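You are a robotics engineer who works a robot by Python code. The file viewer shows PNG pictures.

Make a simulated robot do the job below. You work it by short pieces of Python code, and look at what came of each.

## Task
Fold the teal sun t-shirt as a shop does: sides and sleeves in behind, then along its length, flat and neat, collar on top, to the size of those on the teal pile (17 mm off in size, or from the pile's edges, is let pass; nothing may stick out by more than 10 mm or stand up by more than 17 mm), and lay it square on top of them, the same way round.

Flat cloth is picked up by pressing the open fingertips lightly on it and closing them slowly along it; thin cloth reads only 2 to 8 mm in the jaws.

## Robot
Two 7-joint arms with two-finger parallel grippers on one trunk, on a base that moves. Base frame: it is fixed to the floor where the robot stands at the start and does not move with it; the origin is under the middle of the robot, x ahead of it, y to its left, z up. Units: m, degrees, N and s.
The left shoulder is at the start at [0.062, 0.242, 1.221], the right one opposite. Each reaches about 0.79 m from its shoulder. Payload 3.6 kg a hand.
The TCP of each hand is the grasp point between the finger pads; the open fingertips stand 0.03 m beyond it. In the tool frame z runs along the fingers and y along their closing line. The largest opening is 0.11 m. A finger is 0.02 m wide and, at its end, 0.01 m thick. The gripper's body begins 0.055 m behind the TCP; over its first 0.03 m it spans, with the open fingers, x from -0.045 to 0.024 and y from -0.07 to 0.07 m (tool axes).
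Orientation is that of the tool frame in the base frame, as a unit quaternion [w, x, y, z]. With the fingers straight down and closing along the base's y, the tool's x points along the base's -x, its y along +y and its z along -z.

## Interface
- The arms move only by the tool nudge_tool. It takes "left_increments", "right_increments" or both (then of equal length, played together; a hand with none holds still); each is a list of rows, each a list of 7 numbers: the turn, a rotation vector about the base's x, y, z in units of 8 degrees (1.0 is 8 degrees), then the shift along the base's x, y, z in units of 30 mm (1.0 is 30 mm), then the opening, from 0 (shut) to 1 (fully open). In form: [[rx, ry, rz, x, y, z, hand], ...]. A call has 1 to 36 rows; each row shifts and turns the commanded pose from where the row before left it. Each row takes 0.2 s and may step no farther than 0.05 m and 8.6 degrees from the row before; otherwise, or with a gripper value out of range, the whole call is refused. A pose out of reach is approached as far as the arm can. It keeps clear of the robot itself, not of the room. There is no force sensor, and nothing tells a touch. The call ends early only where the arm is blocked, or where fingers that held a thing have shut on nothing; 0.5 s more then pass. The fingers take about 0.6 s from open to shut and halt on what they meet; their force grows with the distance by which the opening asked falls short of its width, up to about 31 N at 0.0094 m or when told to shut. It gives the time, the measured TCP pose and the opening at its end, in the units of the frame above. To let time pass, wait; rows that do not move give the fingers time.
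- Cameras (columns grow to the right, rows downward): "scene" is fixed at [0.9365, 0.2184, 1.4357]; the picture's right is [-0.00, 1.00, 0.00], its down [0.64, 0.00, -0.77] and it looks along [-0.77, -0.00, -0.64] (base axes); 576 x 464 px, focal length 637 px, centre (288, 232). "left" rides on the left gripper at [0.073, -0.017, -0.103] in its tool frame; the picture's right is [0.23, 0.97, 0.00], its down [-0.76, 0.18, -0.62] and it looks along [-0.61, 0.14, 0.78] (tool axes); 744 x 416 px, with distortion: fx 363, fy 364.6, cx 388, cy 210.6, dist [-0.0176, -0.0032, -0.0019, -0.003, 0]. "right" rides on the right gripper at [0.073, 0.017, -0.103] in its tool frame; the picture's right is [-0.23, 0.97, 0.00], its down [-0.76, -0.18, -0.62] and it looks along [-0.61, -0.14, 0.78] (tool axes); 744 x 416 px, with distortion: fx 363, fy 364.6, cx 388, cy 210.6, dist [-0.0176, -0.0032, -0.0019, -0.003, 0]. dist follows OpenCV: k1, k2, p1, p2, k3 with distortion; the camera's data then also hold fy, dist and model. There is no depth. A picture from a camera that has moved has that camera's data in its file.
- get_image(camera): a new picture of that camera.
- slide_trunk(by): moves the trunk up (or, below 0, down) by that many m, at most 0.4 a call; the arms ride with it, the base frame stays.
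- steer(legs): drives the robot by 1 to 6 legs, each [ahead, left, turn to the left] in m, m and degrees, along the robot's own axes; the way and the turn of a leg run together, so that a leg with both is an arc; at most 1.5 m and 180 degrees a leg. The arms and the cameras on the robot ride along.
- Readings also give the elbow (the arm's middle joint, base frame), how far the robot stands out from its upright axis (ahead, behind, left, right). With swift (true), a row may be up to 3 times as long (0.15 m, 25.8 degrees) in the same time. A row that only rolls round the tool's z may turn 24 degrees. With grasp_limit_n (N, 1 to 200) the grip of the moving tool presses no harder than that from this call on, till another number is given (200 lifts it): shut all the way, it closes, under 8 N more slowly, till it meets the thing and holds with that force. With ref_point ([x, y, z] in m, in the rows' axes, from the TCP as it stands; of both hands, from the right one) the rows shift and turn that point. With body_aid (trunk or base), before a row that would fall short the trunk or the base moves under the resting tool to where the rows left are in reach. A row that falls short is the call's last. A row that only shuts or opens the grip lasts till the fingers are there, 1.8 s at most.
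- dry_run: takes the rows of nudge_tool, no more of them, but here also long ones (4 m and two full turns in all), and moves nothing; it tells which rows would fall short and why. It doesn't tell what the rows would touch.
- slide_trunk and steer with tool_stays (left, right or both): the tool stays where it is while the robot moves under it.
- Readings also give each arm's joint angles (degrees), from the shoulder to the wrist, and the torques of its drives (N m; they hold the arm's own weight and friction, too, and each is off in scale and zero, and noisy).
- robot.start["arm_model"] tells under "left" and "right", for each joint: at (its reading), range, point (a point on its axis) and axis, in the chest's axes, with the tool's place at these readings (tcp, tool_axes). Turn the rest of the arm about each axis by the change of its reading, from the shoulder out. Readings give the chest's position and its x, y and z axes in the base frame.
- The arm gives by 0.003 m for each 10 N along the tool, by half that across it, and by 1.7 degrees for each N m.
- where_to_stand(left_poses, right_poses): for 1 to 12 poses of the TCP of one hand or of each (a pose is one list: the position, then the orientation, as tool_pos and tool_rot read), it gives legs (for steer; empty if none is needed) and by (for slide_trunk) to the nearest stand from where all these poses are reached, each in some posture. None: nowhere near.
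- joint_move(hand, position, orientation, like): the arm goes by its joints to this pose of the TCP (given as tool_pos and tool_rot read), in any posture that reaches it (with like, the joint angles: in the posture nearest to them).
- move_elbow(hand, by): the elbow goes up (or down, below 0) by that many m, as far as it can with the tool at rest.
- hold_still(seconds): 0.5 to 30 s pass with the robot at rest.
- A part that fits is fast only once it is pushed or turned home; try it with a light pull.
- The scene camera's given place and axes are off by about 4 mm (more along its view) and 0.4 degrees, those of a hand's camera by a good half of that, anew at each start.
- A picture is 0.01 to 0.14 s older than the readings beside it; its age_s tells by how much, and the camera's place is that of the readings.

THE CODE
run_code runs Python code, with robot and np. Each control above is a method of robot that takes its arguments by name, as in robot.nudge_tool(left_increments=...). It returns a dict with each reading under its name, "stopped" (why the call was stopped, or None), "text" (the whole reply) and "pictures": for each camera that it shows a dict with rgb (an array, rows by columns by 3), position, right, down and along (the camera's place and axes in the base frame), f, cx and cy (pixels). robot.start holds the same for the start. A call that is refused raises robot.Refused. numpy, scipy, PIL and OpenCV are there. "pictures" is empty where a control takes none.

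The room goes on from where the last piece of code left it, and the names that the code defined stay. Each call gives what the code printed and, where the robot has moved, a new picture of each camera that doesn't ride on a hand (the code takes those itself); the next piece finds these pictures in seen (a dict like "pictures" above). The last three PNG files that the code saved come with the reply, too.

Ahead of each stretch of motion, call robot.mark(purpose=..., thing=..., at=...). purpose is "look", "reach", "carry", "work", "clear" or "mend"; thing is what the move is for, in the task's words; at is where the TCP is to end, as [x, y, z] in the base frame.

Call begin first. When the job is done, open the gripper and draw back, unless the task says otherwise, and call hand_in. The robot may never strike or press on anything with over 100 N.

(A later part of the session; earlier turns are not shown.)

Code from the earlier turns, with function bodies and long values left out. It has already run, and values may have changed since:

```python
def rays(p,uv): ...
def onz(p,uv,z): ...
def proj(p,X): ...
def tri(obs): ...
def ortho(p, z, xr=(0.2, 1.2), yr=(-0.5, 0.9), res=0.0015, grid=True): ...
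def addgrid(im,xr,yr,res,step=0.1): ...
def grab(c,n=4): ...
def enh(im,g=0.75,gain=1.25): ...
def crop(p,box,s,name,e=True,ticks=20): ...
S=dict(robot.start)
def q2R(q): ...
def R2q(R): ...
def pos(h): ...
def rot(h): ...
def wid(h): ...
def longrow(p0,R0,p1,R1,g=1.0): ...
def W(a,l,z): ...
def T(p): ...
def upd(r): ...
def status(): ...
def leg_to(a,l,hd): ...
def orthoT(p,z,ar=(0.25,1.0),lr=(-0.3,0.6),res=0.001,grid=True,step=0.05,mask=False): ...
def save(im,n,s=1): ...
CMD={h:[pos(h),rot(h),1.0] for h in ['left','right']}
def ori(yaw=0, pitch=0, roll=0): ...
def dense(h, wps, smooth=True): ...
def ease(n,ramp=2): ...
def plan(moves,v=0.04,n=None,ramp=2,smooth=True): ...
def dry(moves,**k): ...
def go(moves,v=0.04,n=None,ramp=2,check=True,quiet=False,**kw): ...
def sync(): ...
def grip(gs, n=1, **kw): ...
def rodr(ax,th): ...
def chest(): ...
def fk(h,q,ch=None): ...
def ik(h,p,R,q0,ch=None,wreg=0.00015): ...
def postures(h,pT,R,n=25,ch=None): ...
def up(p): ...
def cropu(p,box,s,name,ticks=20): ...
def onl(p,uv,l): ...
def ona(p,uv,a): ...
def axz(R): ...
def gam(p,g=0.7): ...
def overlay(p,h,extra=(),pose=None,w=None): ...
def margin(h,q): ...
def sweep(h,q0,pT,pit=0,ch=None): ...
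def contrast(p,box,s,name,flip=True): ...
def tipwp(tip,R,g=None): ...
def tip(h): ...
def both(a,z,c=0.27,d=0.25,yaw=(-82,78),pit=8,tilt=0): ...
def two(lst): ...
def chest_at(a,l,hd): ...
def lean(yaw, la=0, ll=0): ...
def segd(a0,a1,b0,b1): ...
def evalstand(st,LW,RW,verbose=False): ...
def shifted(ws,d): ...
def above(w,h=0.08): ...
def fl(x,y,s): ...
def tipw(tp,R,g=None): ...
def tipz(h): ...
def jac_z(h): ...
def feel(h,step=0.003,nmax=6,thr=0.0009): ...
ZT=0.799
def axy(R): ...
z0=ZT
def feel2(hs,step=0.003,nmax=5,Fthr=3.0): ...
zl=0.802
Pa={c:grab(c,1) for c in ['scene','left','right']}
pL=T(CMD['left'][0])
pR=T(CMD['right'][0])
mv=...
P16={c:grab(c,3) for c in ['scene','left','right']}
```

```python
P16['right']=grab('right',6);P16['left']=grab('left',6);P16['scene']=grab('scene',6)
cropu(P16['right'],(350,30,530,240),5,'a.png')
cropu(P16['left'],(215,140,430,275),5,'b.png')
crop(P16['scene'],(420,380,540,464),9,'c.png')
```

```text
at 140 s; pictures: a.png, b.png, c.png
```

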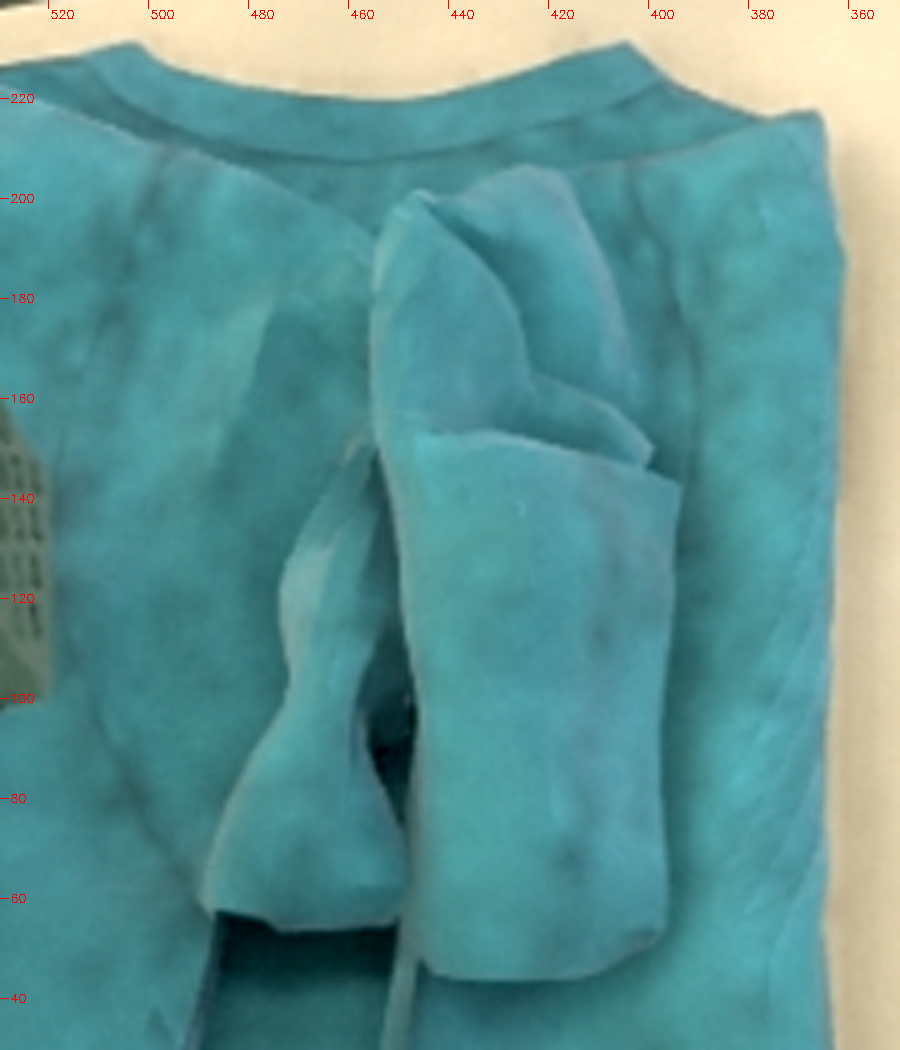

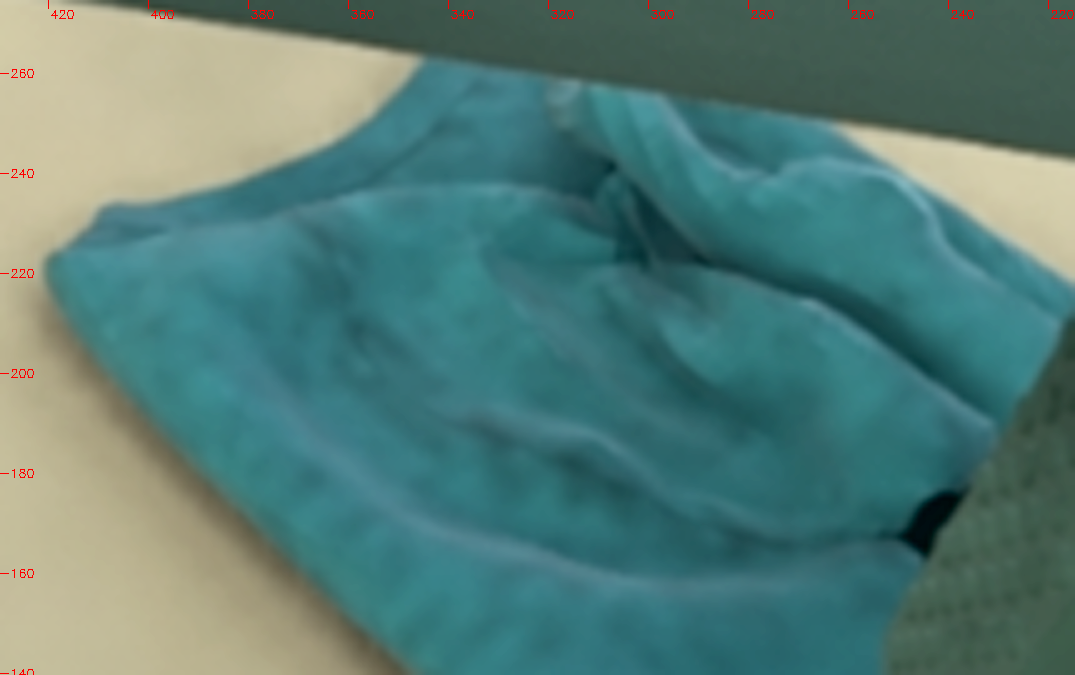

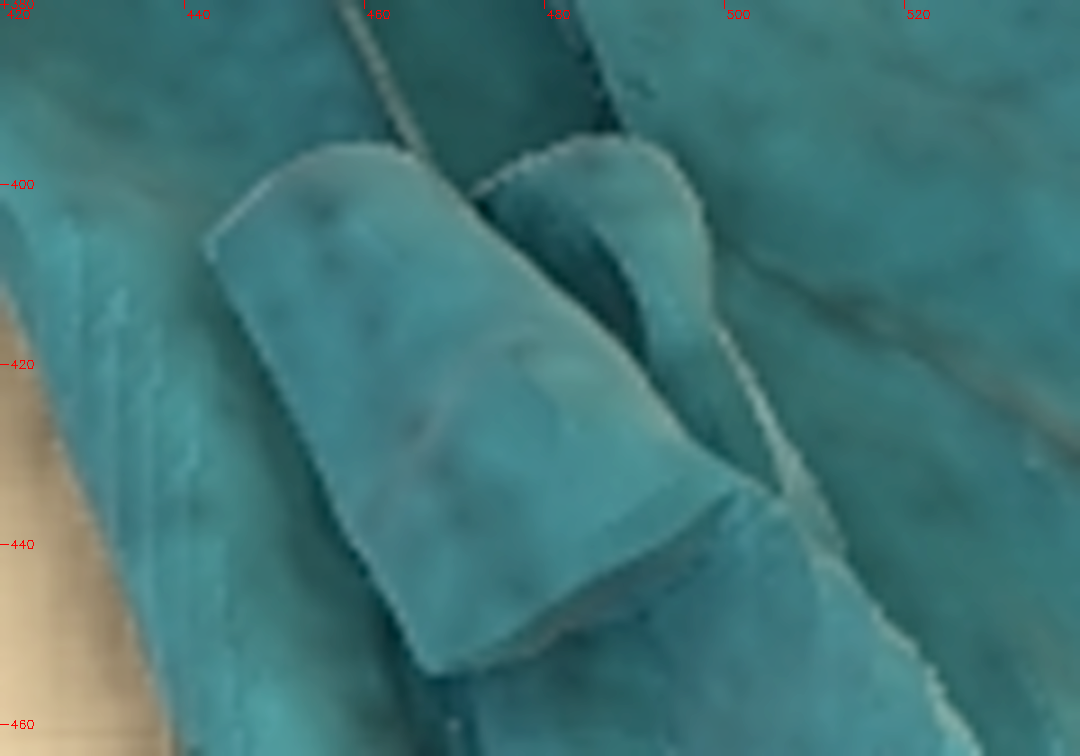

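```python
for nm,u0,u1 in [('tip',(393.5,143),(467,454)),('bottom',(397,53),(442.5,406.5)),('mid',(446,153),(501,434)),('lsleeve',(456,95),(486,405))]:
    X,e=tri([(P16['right'],u0),(P16['scene'],u1)]);print(nm,T(X).round(4),e)
for nm,u0,u1 in [('top',(445,201),(316,257)),('lneck',(503,231),(409,233)),('lcorner',(539,226),(420,222)),('larmpit',(487,57),(246,165))]:
    X,e=tri([(P16['right'],u0),(P16['left'],u1)]);print(nm,T(X).round(4),e)
save(orthoT(P16['right'],0.82,(0.55,0.79),(0.15,0.40),0.00025,step=0.02),'a.png')
```

```text
tip [0.6658 0.2184 0.8273] [array([0.6, 0.3]), array([-0.5, -0. ])]
bottom [0.6029 0.2234 0.8229] [array([0.5, 0.3]), array([-0.4, -0. ])]
mid [0.665  0.255  0.8466] [array([0.3, 0.1]), array([-0.2,  0. ])]
lsleeve [0.6258 0.2608 0.8413] [array([1. , 0.4]), array([-0.7,  0.1])]
top [0.7045 0.2554 0.8508] [array([0. , 0.4]), array([-0.1, -0.3])]
lneck [0.7756 0.3203 0.8098] [array([0. , 0.2]), array([-0.1, -0.2])]
lcorner [0.7596 0.348  0.8219] [array([ 0. , -0.3]), array([0.1, 0.2])]
larmpit [0.6029 0.2814 0.8259] [array([ 0.6, -7. ]), array([3.5, 3.6])]
at 140 s; pictures: a.png
```

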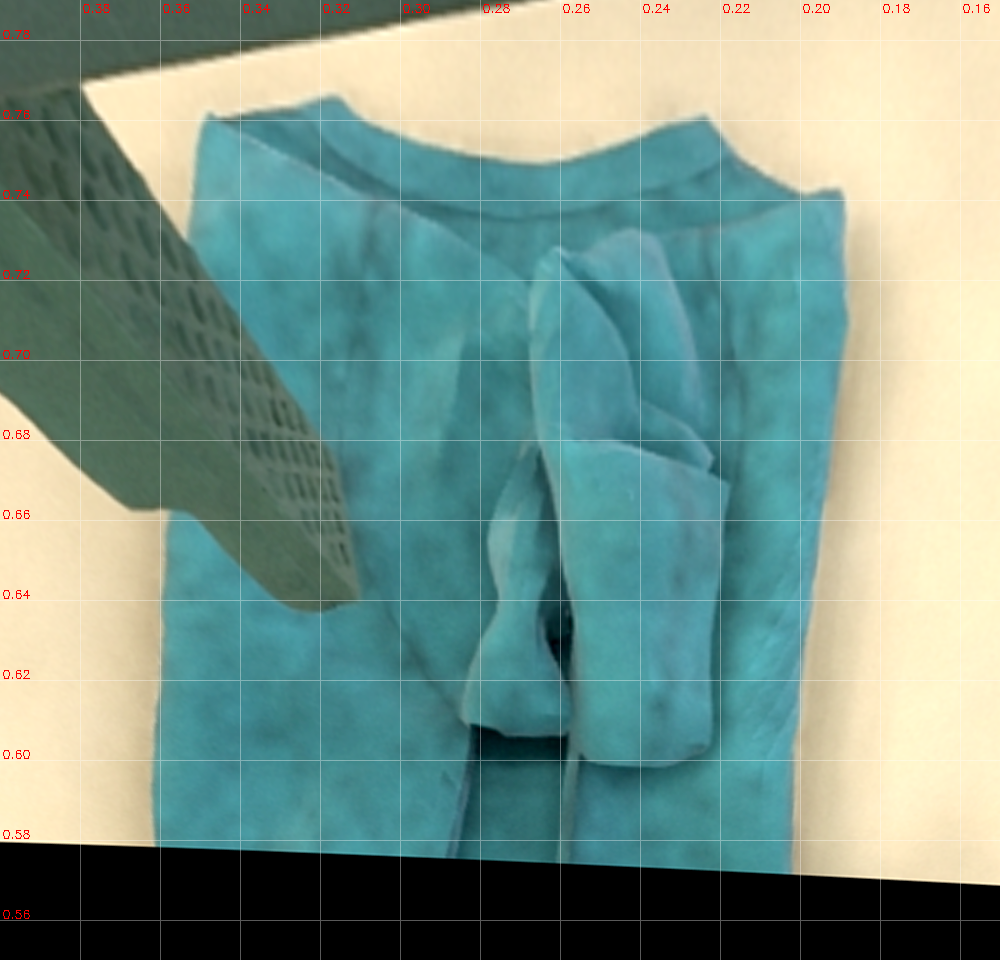

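```python
robot.mark(purpose='mend',thing='right sleeve of the teal sun t-shirt',at=W(0.668,0.222,0.85).tolist())
r=go({'right':[tipw((0.668,0.222,0.865),lean(-3,8,0),0.36),tipw((0.670,0.222,0.819),lean(-3,8,0),0.36)]},v=0.035,ramp=1)
Pa={c:grab(c,2) for c in ['left','right']}
cropu(gam(Pa['right']),(250,20,520,250),4,'a.png');cropu(gam(Pa['left']),(200,130,440,275),4,'b.png')
```

```text
dry 5 rows: every row is in reach
right err mm [-0.3  1.2 -0.3] deg 0.4
left T [0.5998 0.4502 0.981 ] w 0.1097 z [ 0.09 -0.09 -0.99] y [0.82 0.58 0.02] q [109.3, 35.0, -88.7, 90.3, 128.1, -106.6, 34.4] elb [0.4  0.69 1.14]
right T [0.6655 0.2232 0.8484] w 0.04 z [ 0.13 -0.01 -0.99] y [0.05 1.   0.  ] q [101.3, 9.8, -103.0, 61.1, 114.1, -86.9, 80.8] elb [0.44 0.02 1.1 ]
base [0.023 0.285] 0.2 chest [0.108 0.289 1.114] trunk [-0.227, 0.536] stopped None t 141.6
at 142 s; pictures: scene, a.png, b.png
```

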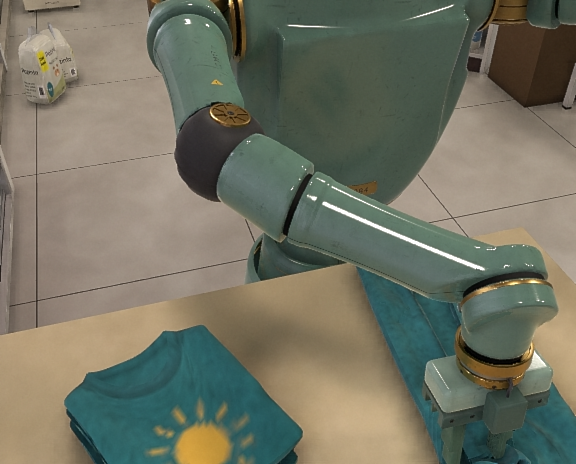

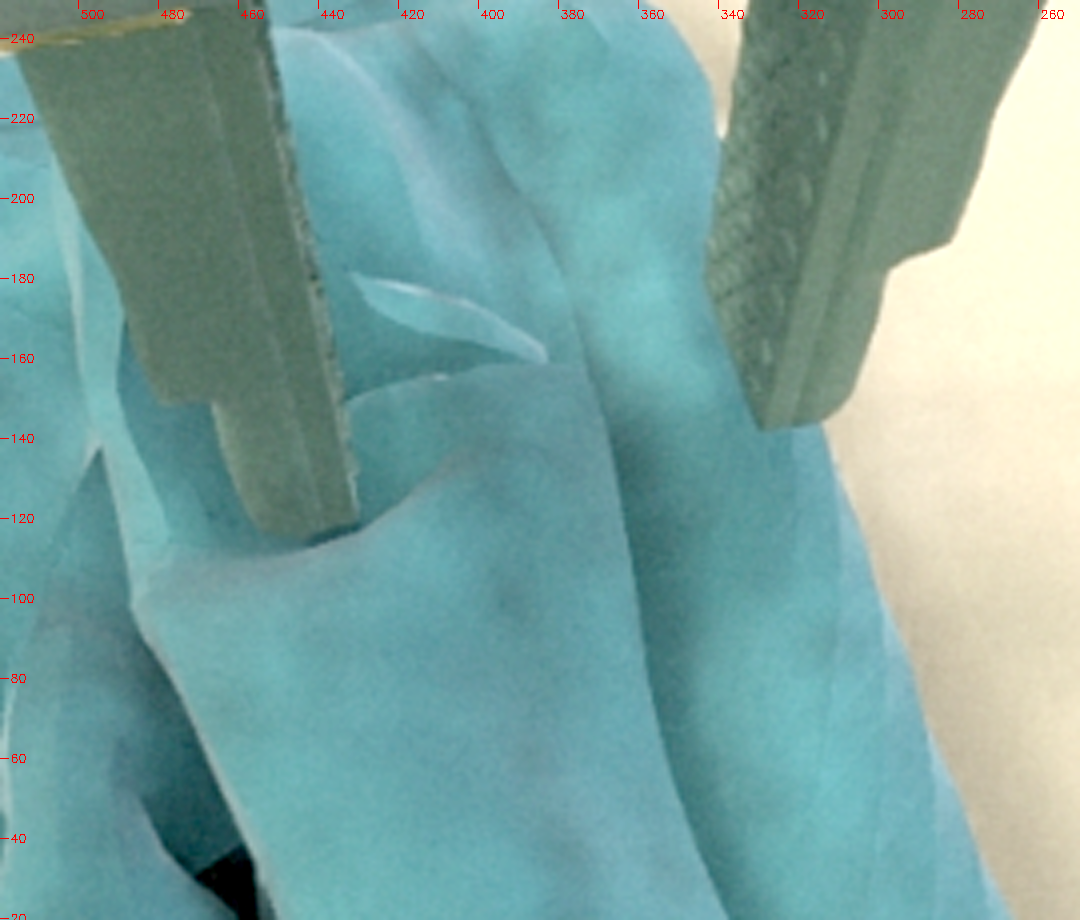

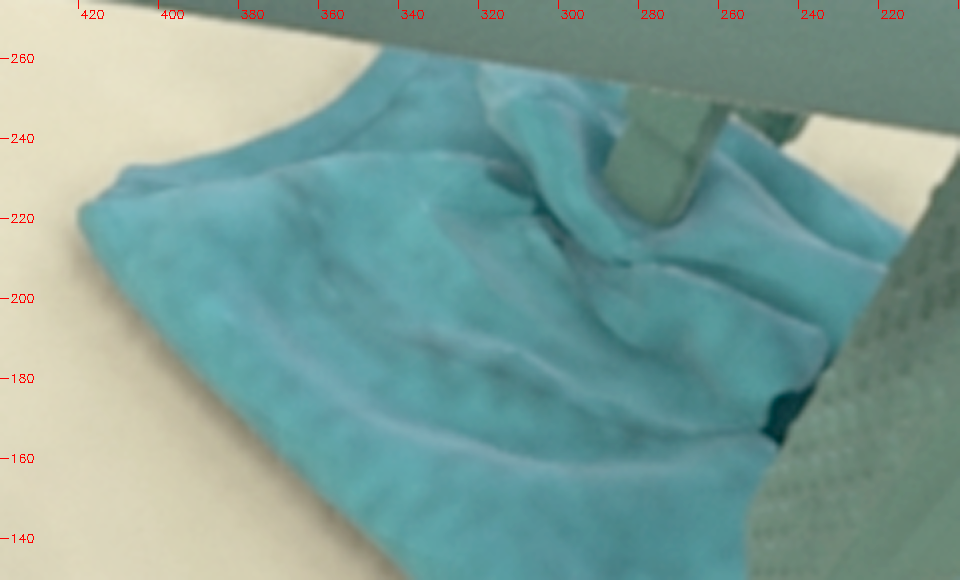

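```python
r=go({'right':[(T(CMD['right'][0])+0.016*axy(CMD['right'][1])+[0,0,0.001],None,0.0)]},n=4,ramp=0,check=False,quiet=True)
grip({'right':0.0})
Pb=grab('right',1)
r=go({'right':[tipw((0.672,0.24,0.86),lean(-3,8,0)),tipw((0.675,0.25,0.895),lean(-3,10,0))]},v=0.025,ramp=1)
Pa={c:grab(c,2) for c in ['scene','left','right']}
cropu(gam(Pb),(250,20,520,250),3,'c.png')
save(up(Pa['right']),'a.png',1.8);cropu(gam(Pa['left']),(200,130,440,275),4,'b.png')
```

```text
grip {'right': 0.0023} None
dry 5 rows: every row is in reach
right err mm [-0.5  0.6 -0.3] deg 0.5
left T [0.5997 0.4505 0.9809] w 0.1097 z [ 0.09 -0.09 -0.99] y [0.82 0.58 0.02] q [109.3, 35.0, -88.8, 90.3, 128.1, -106.6, 34.4] elb [0.4  0.69 1.14]
right T [0.6693 0.2506 0.9242] w 0.0023 z [ 0.17 -0.01 -0.99] y [0.05 1.   0.  ] q [108.2, 6.7, -100.2, 60.2, 119.8, -94.3, 85.0] elb [0.44 0.04 1.14]
base [0.023 0.285] 0.2 chest [0.107 0.29  1.114] trunk [-0.227, 0.536] stopped None t 145.0
at 145 s; pictures: scene, c.png, a.png, b.png
```

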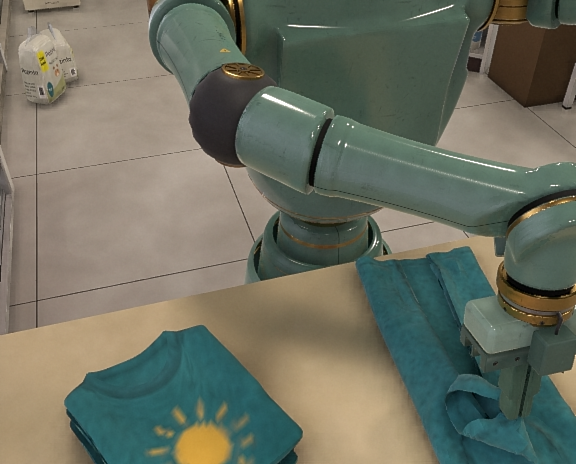

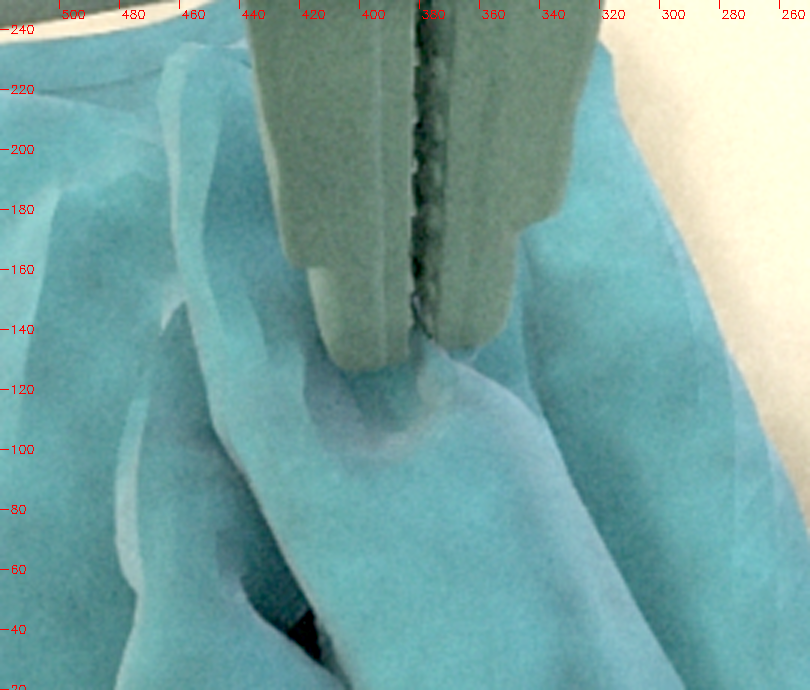

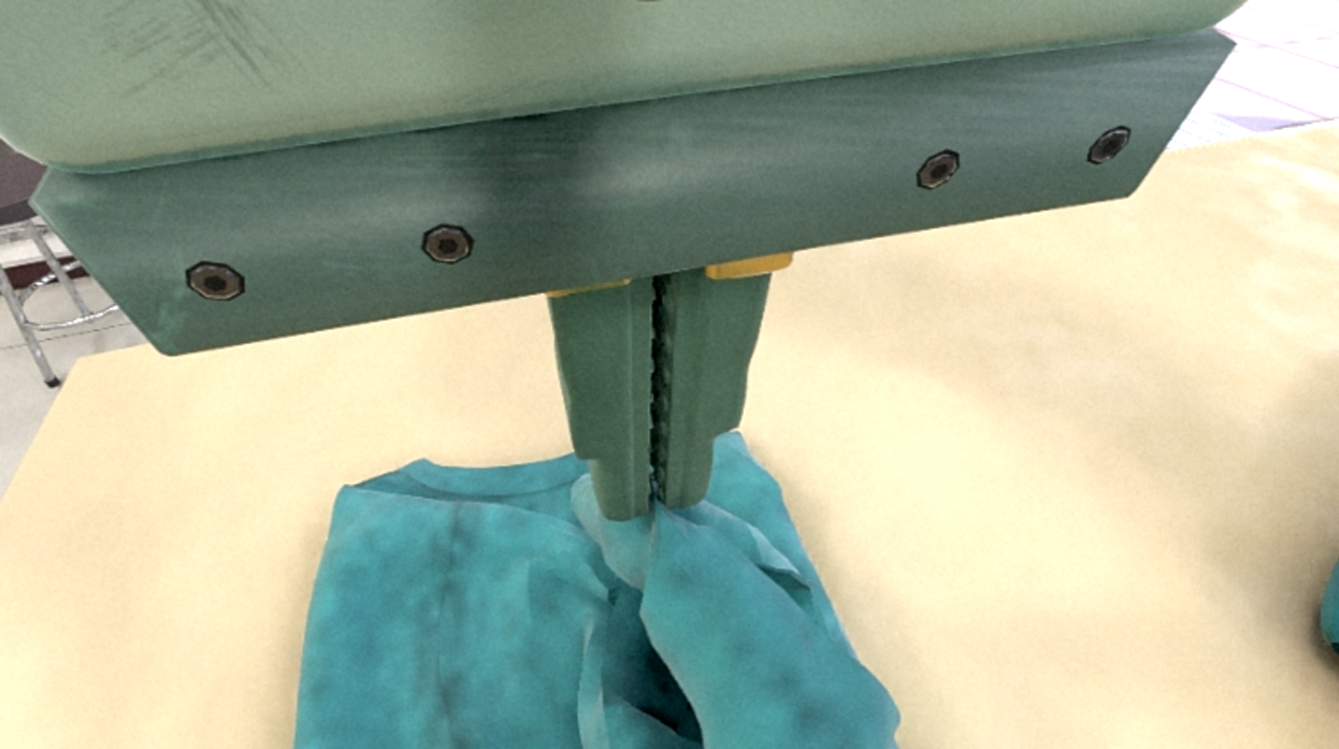

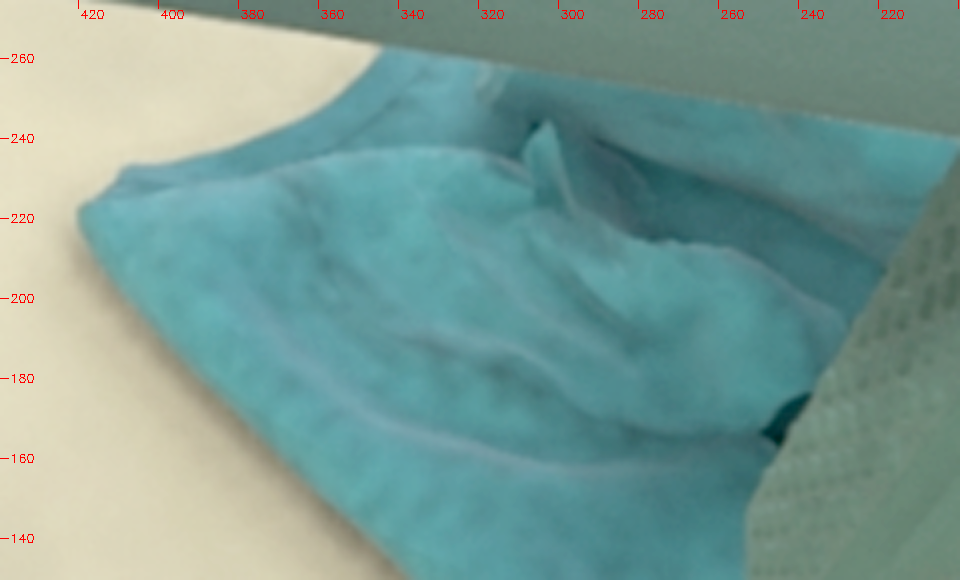

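```python
Pa['scene']=grab('scene',8)
crop(Pa['scene'],(420,350,560,464),8,'a.png')
cropu(grab('right',5),(220,0,470,190),4,'b.png')
```

```text
at 145 s; pictures: a.png, b.png
```

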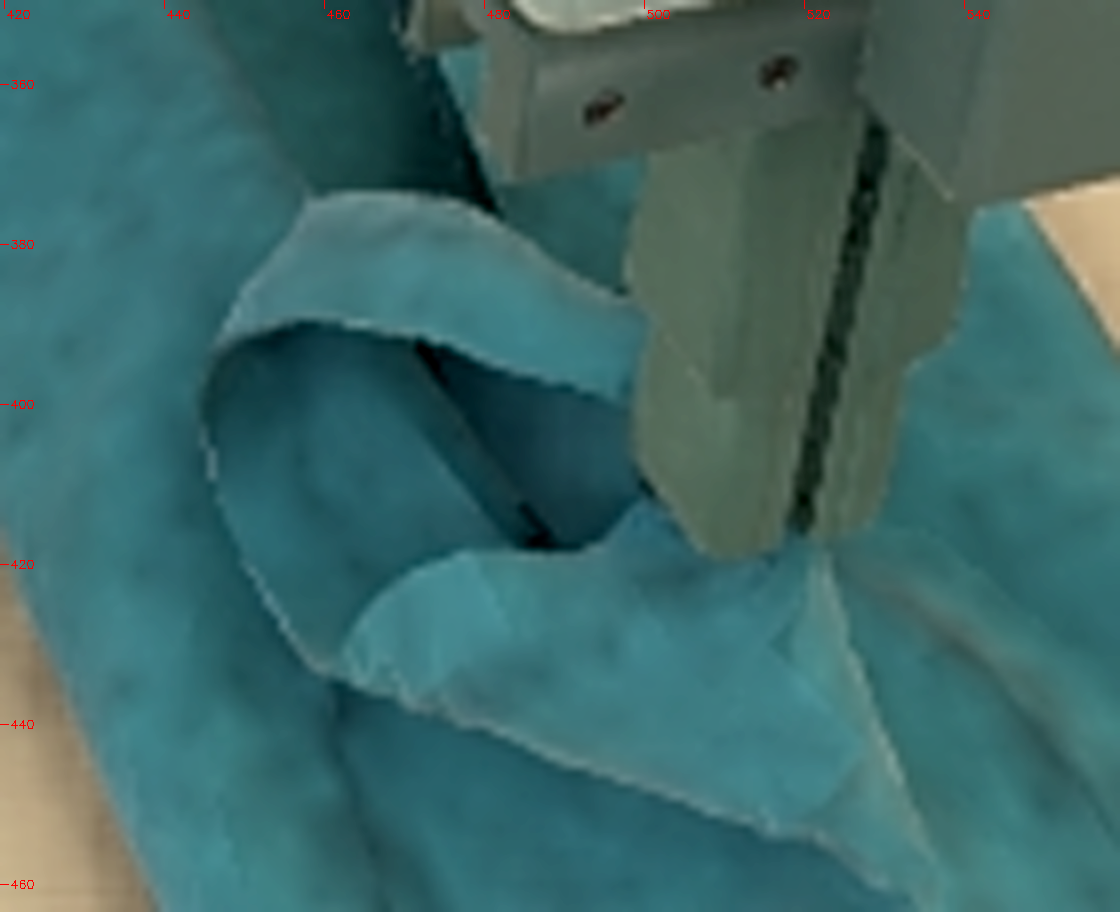

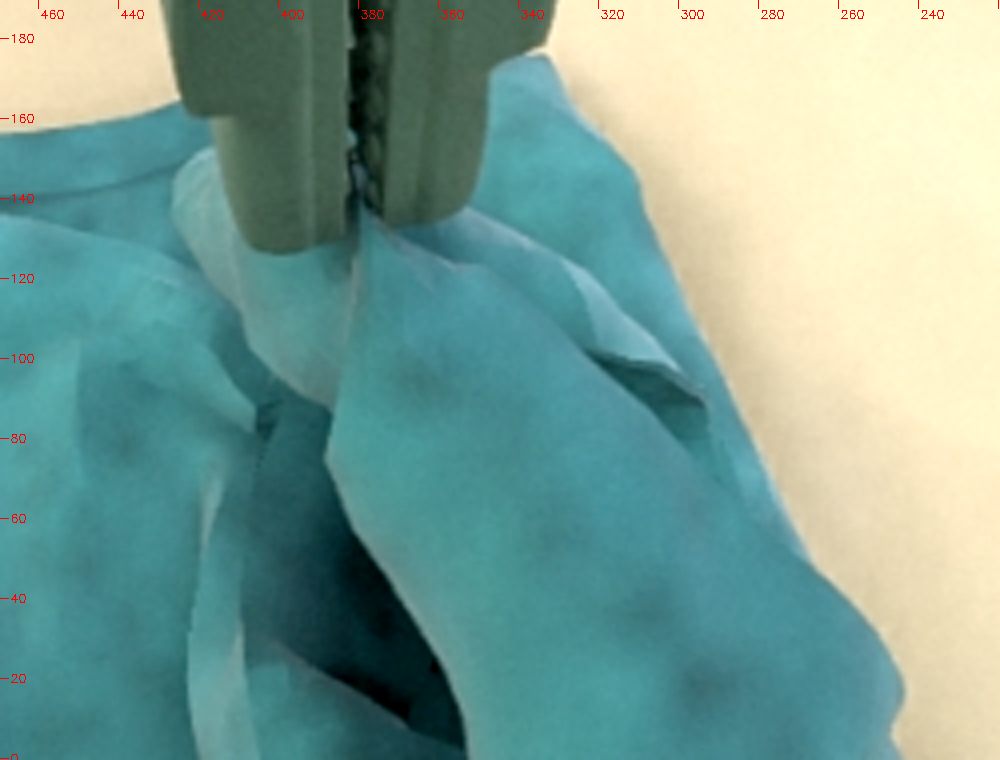

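```python
robot.mark(purpose='mend',thing='right sleeve of the teal sun t-shirt',at=W(0.645,0.325,0.86).tolist())
r=go({'right':[tipw((0.662,0.295,0.882),lean(0,14,-8)),tipw((0.652,0.322,0.842),lean(5,18,-15))],'left':[((0.60,0.50,0.985),lean(-62,8,-12),1.0)]*2},v=0.025,ramp=1)
Pa={c:grab(c,4) for c in ['scene','left','right']}
crop(Pa['scene'],(420,350,576,464),7,'a.png')
save(up(Pa['right']),'b.png',1.8);save(up(Pa['left']),'c.png',1.8)
```

```text
dry 6 rows: every row is in reach
right err mm [-1.   1.  -0.7] deg 0.3
left err mm [0.1 0.6 0.6] deg 0.4
left T [0.6001 0.5006 0.9856] w 0.1097 z [ 0.13 -0.2  -0.97] y [0.88 0.47 0.02] q [105.1, 45.3, -82.5, 94.1, 126.2, -102.9, 19.2] elb [0.36 0.73 1.12]
right T [0.642  0.3304 0.8689] w 0.0023 z [ 0.3  -0.25 -0.92] y [-0.04  0.96 -0.28] q [103.9, -12.8, -108.9, 50.2, 110.6, -98.0, 91.0] elb [0.43 0.14 1.11]
base [0.023 0.285] 0.2 chest [0.108 0.29  1.114] trunk [-0.227, 0.536] stopped None t 147.0
at 149 s; pictures: scene, a.png, b.png, c.png
```

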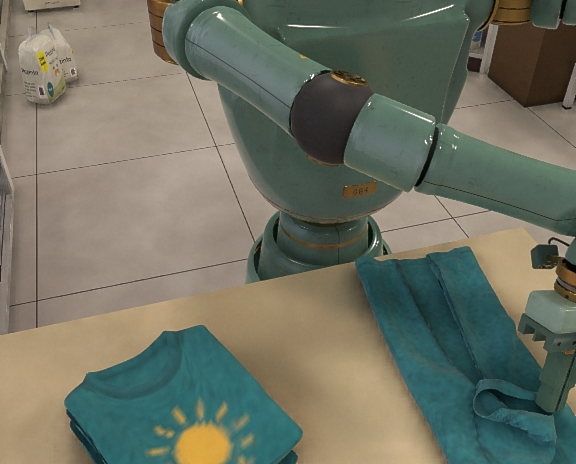

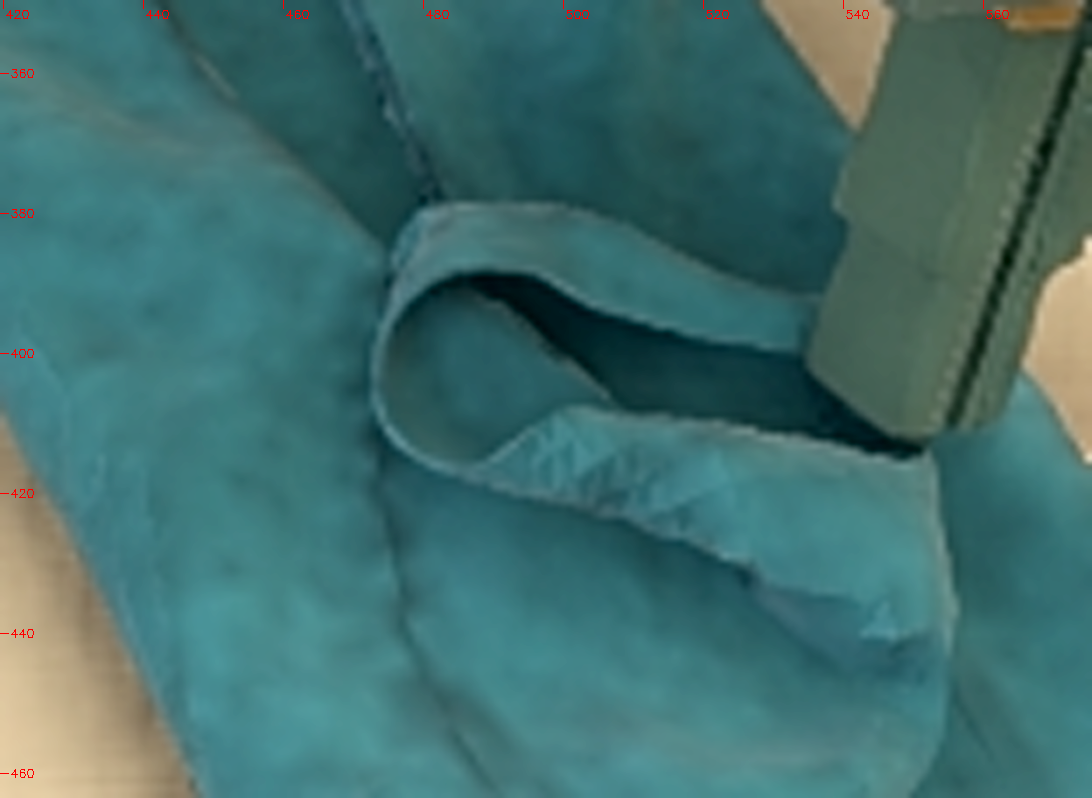

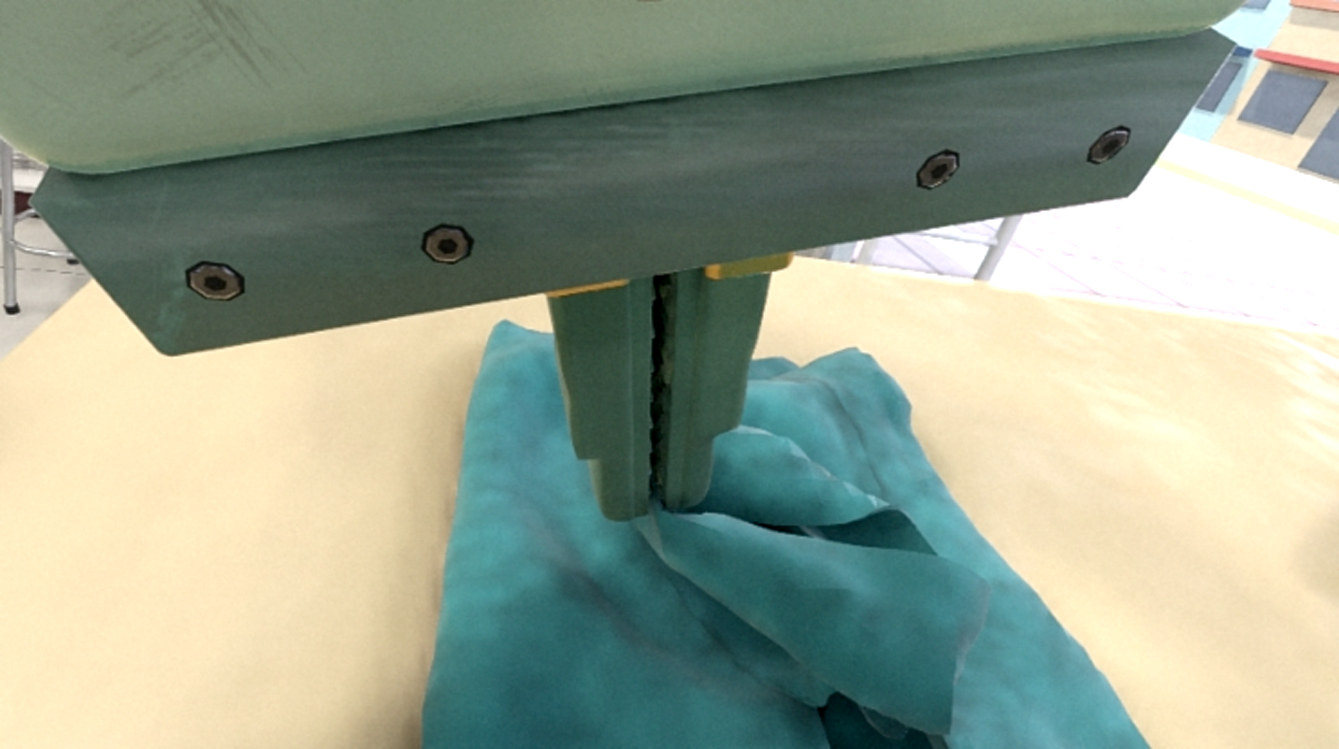

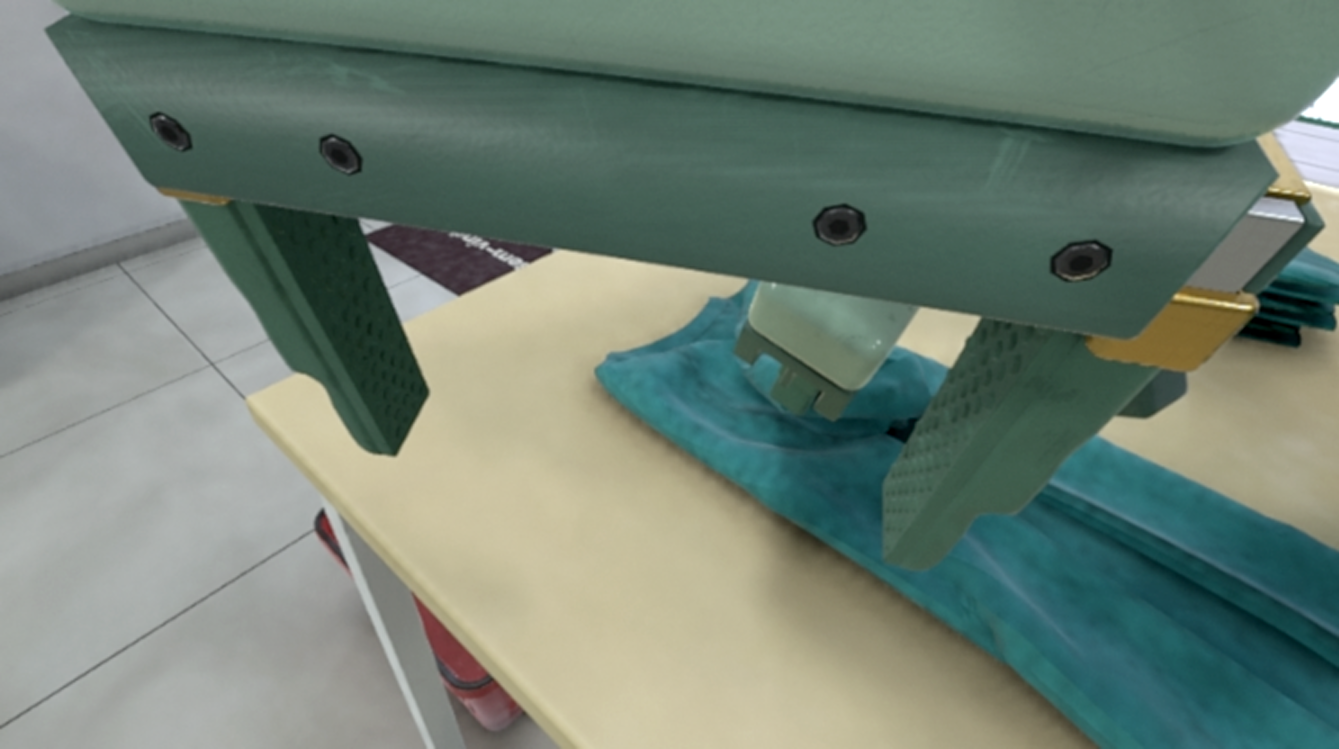

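```python
status()
Pa={c:grab(c,4) for c in ['scene','left','right']}
save(np.hstack([orthoT(P16['scene'],ZT+0.005,(0.30,0.72),(0.15,0.45),0.0005),orthoT(Pa['scene'],ZT+0.005,(0.30,0.72),(0.15,0.45),0.0005)]),'a.png')
cropu(Pa['right'],(150,0,480,250),4,'b.png')
for nm,u0,u1 in [('toptip',(244,134),(487,417)),('ringnear',(195,93),(476,392))]:
    X,e=tri([(Pa['right'],u0),(Pa['scene'],u1)]);print(nm,T(X).round(4),e)
```

```text
left T [0.6001 0.5006 0.9856] w 0.1097 z [ 0.13 -0.2  -0.97] y [0.88 0.47 0.02] q [105.1, 45.3, -82.5, 94.1, 126.2, -102.9, 19.2] elb [0.36 0.73 1.12]
right T [0.642  0.3304 0.8689] w 0.0023 z [ 0.3  -0.25 -0.92] y [-0.04  0.96 -0.28] q [103.9, -12.8, -108.9, 50.2, 110.6, -98.0, 91.0] elb [0.43 0.14 1.11]
base [0.023 0.285] 0.2 chest [0.108 0.29  1.114] trunk [-0.227, 0.536] stopped None t 147.0
toptip [0.641  0.2573 0.8399] [array([-5.9, -3.2]), array([2.4, 1.1])]
ringnear [0.6128 0.2572 0.8477] [array([-5.1, -2.7]), array([1.5, 0.9])]
at 151 s; pictures: a.png, b.png
```

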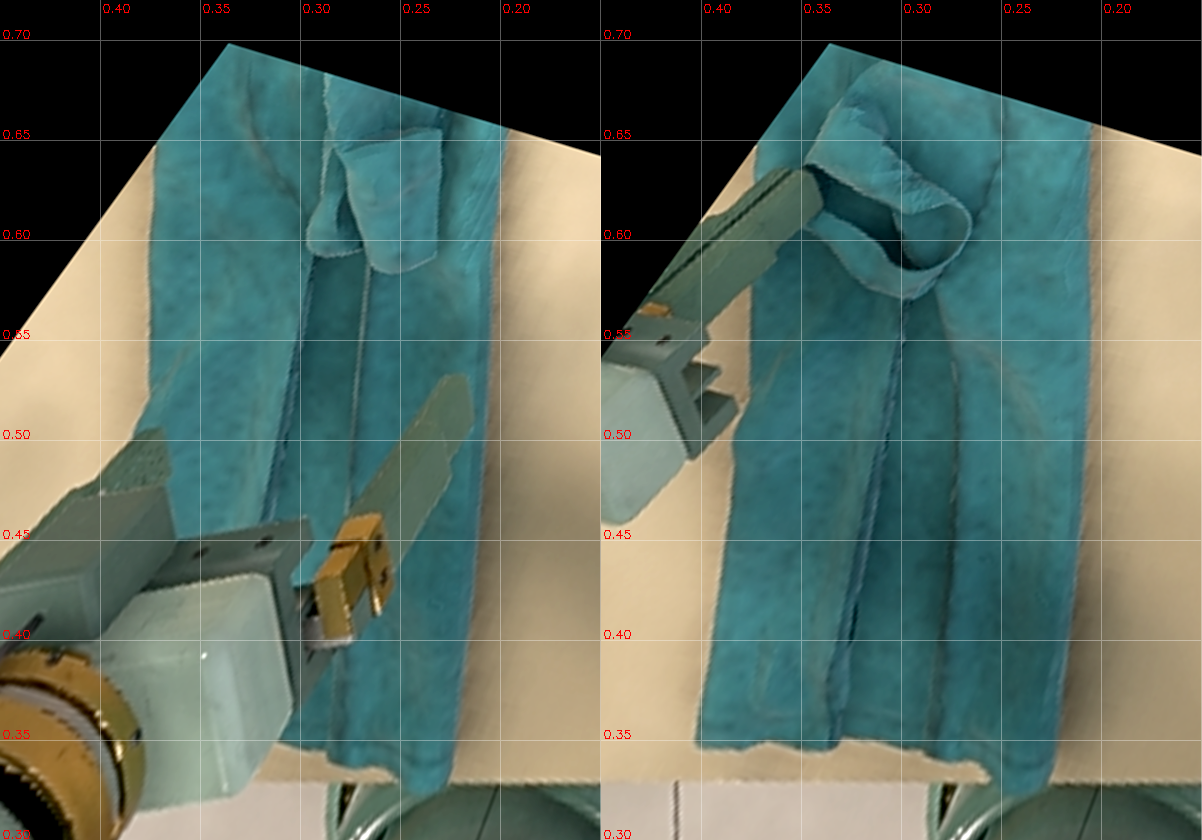

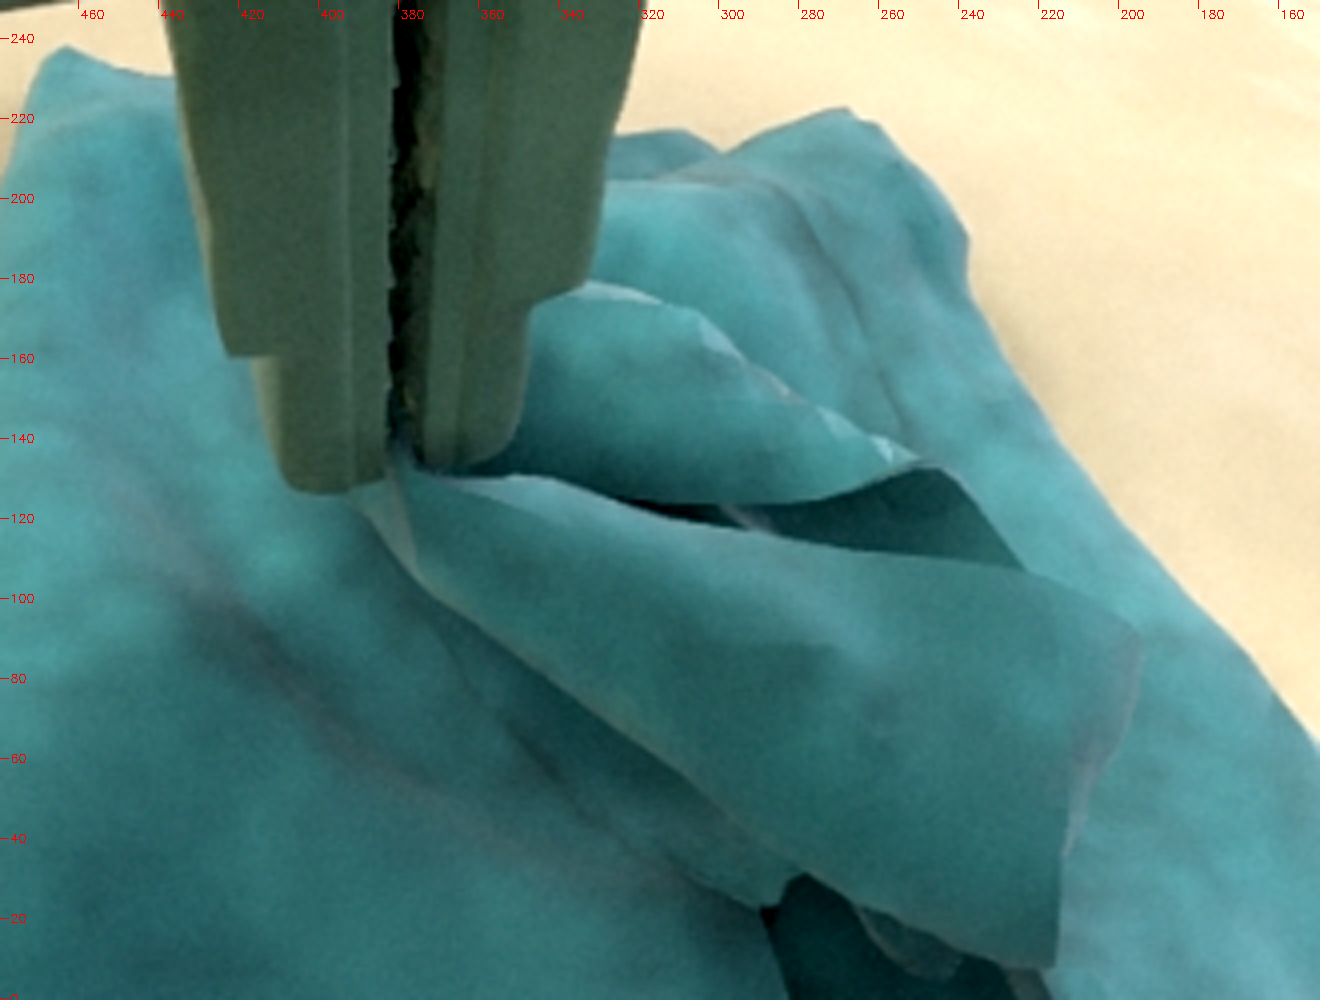

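```python
mv={'right':[tipw((0.668,0.265,0.878),lean(0,14,0)),tipw((0.678,0.195,0.925),lean(-3,12,15)),tipw((0.672,0.135,0.895),lean(-5,10,30))],
    'left':[((0.61,0.47,0.98),lean(-70,8,-14),0.9),((0.635,0.41,0.96),lean(-85,10,-17),0.7),tipw((0.672,0.275,0.885),lean(-100,10,-20),0.45)]}
robot.mark(purpose='mend',thing='left sleeve of the teal sun t-shirt',at=W(*mv['left'][-1][0]).tolist())
r=go(mv,v=0.035)
P17={c:grab(c,4) for c in ['scene','left','right']}
crop(P17['scene'],(330,230,576,464),4,'a.png')
save(up(P17['right']),'b.png',1.6);save(up(P17['left']),'c.png',1.8)
```

```text
dry 12 rows: every row is in reach
right err mm [-0.5 -0.1 -0.1] deg 0.3
left err mm [-0.1 -0.1  0.6] deg 0.3
left T [0.667  0.285  0.9134] w 0.0485 z [ 0.16 -0.34 -0.93] y [ 0.97 -0.13  0.22] q [92.9, 9.6, -75.5, 63.3, 107.0, -90.0, -22.2] elb [0.43 0.56 1.06]
right T [0.667  0.1201 0.9206] w 0.0021 z [ 0.15  0.49 -0.86] y [0.04 0.86 0.5 ] q [98.2, 38.3, -87.2, 75.0, 127.8, -76.4, 58.5] elb [ 0.39 -0.12  1.09]
base [0.023 0.285] 0.2 chest [0.108 0.289 1.114] trunk [-0.227, 0.536] stopped None t 154.4
at 154 s; pictures: scene, a.png, b.png, c.png
```

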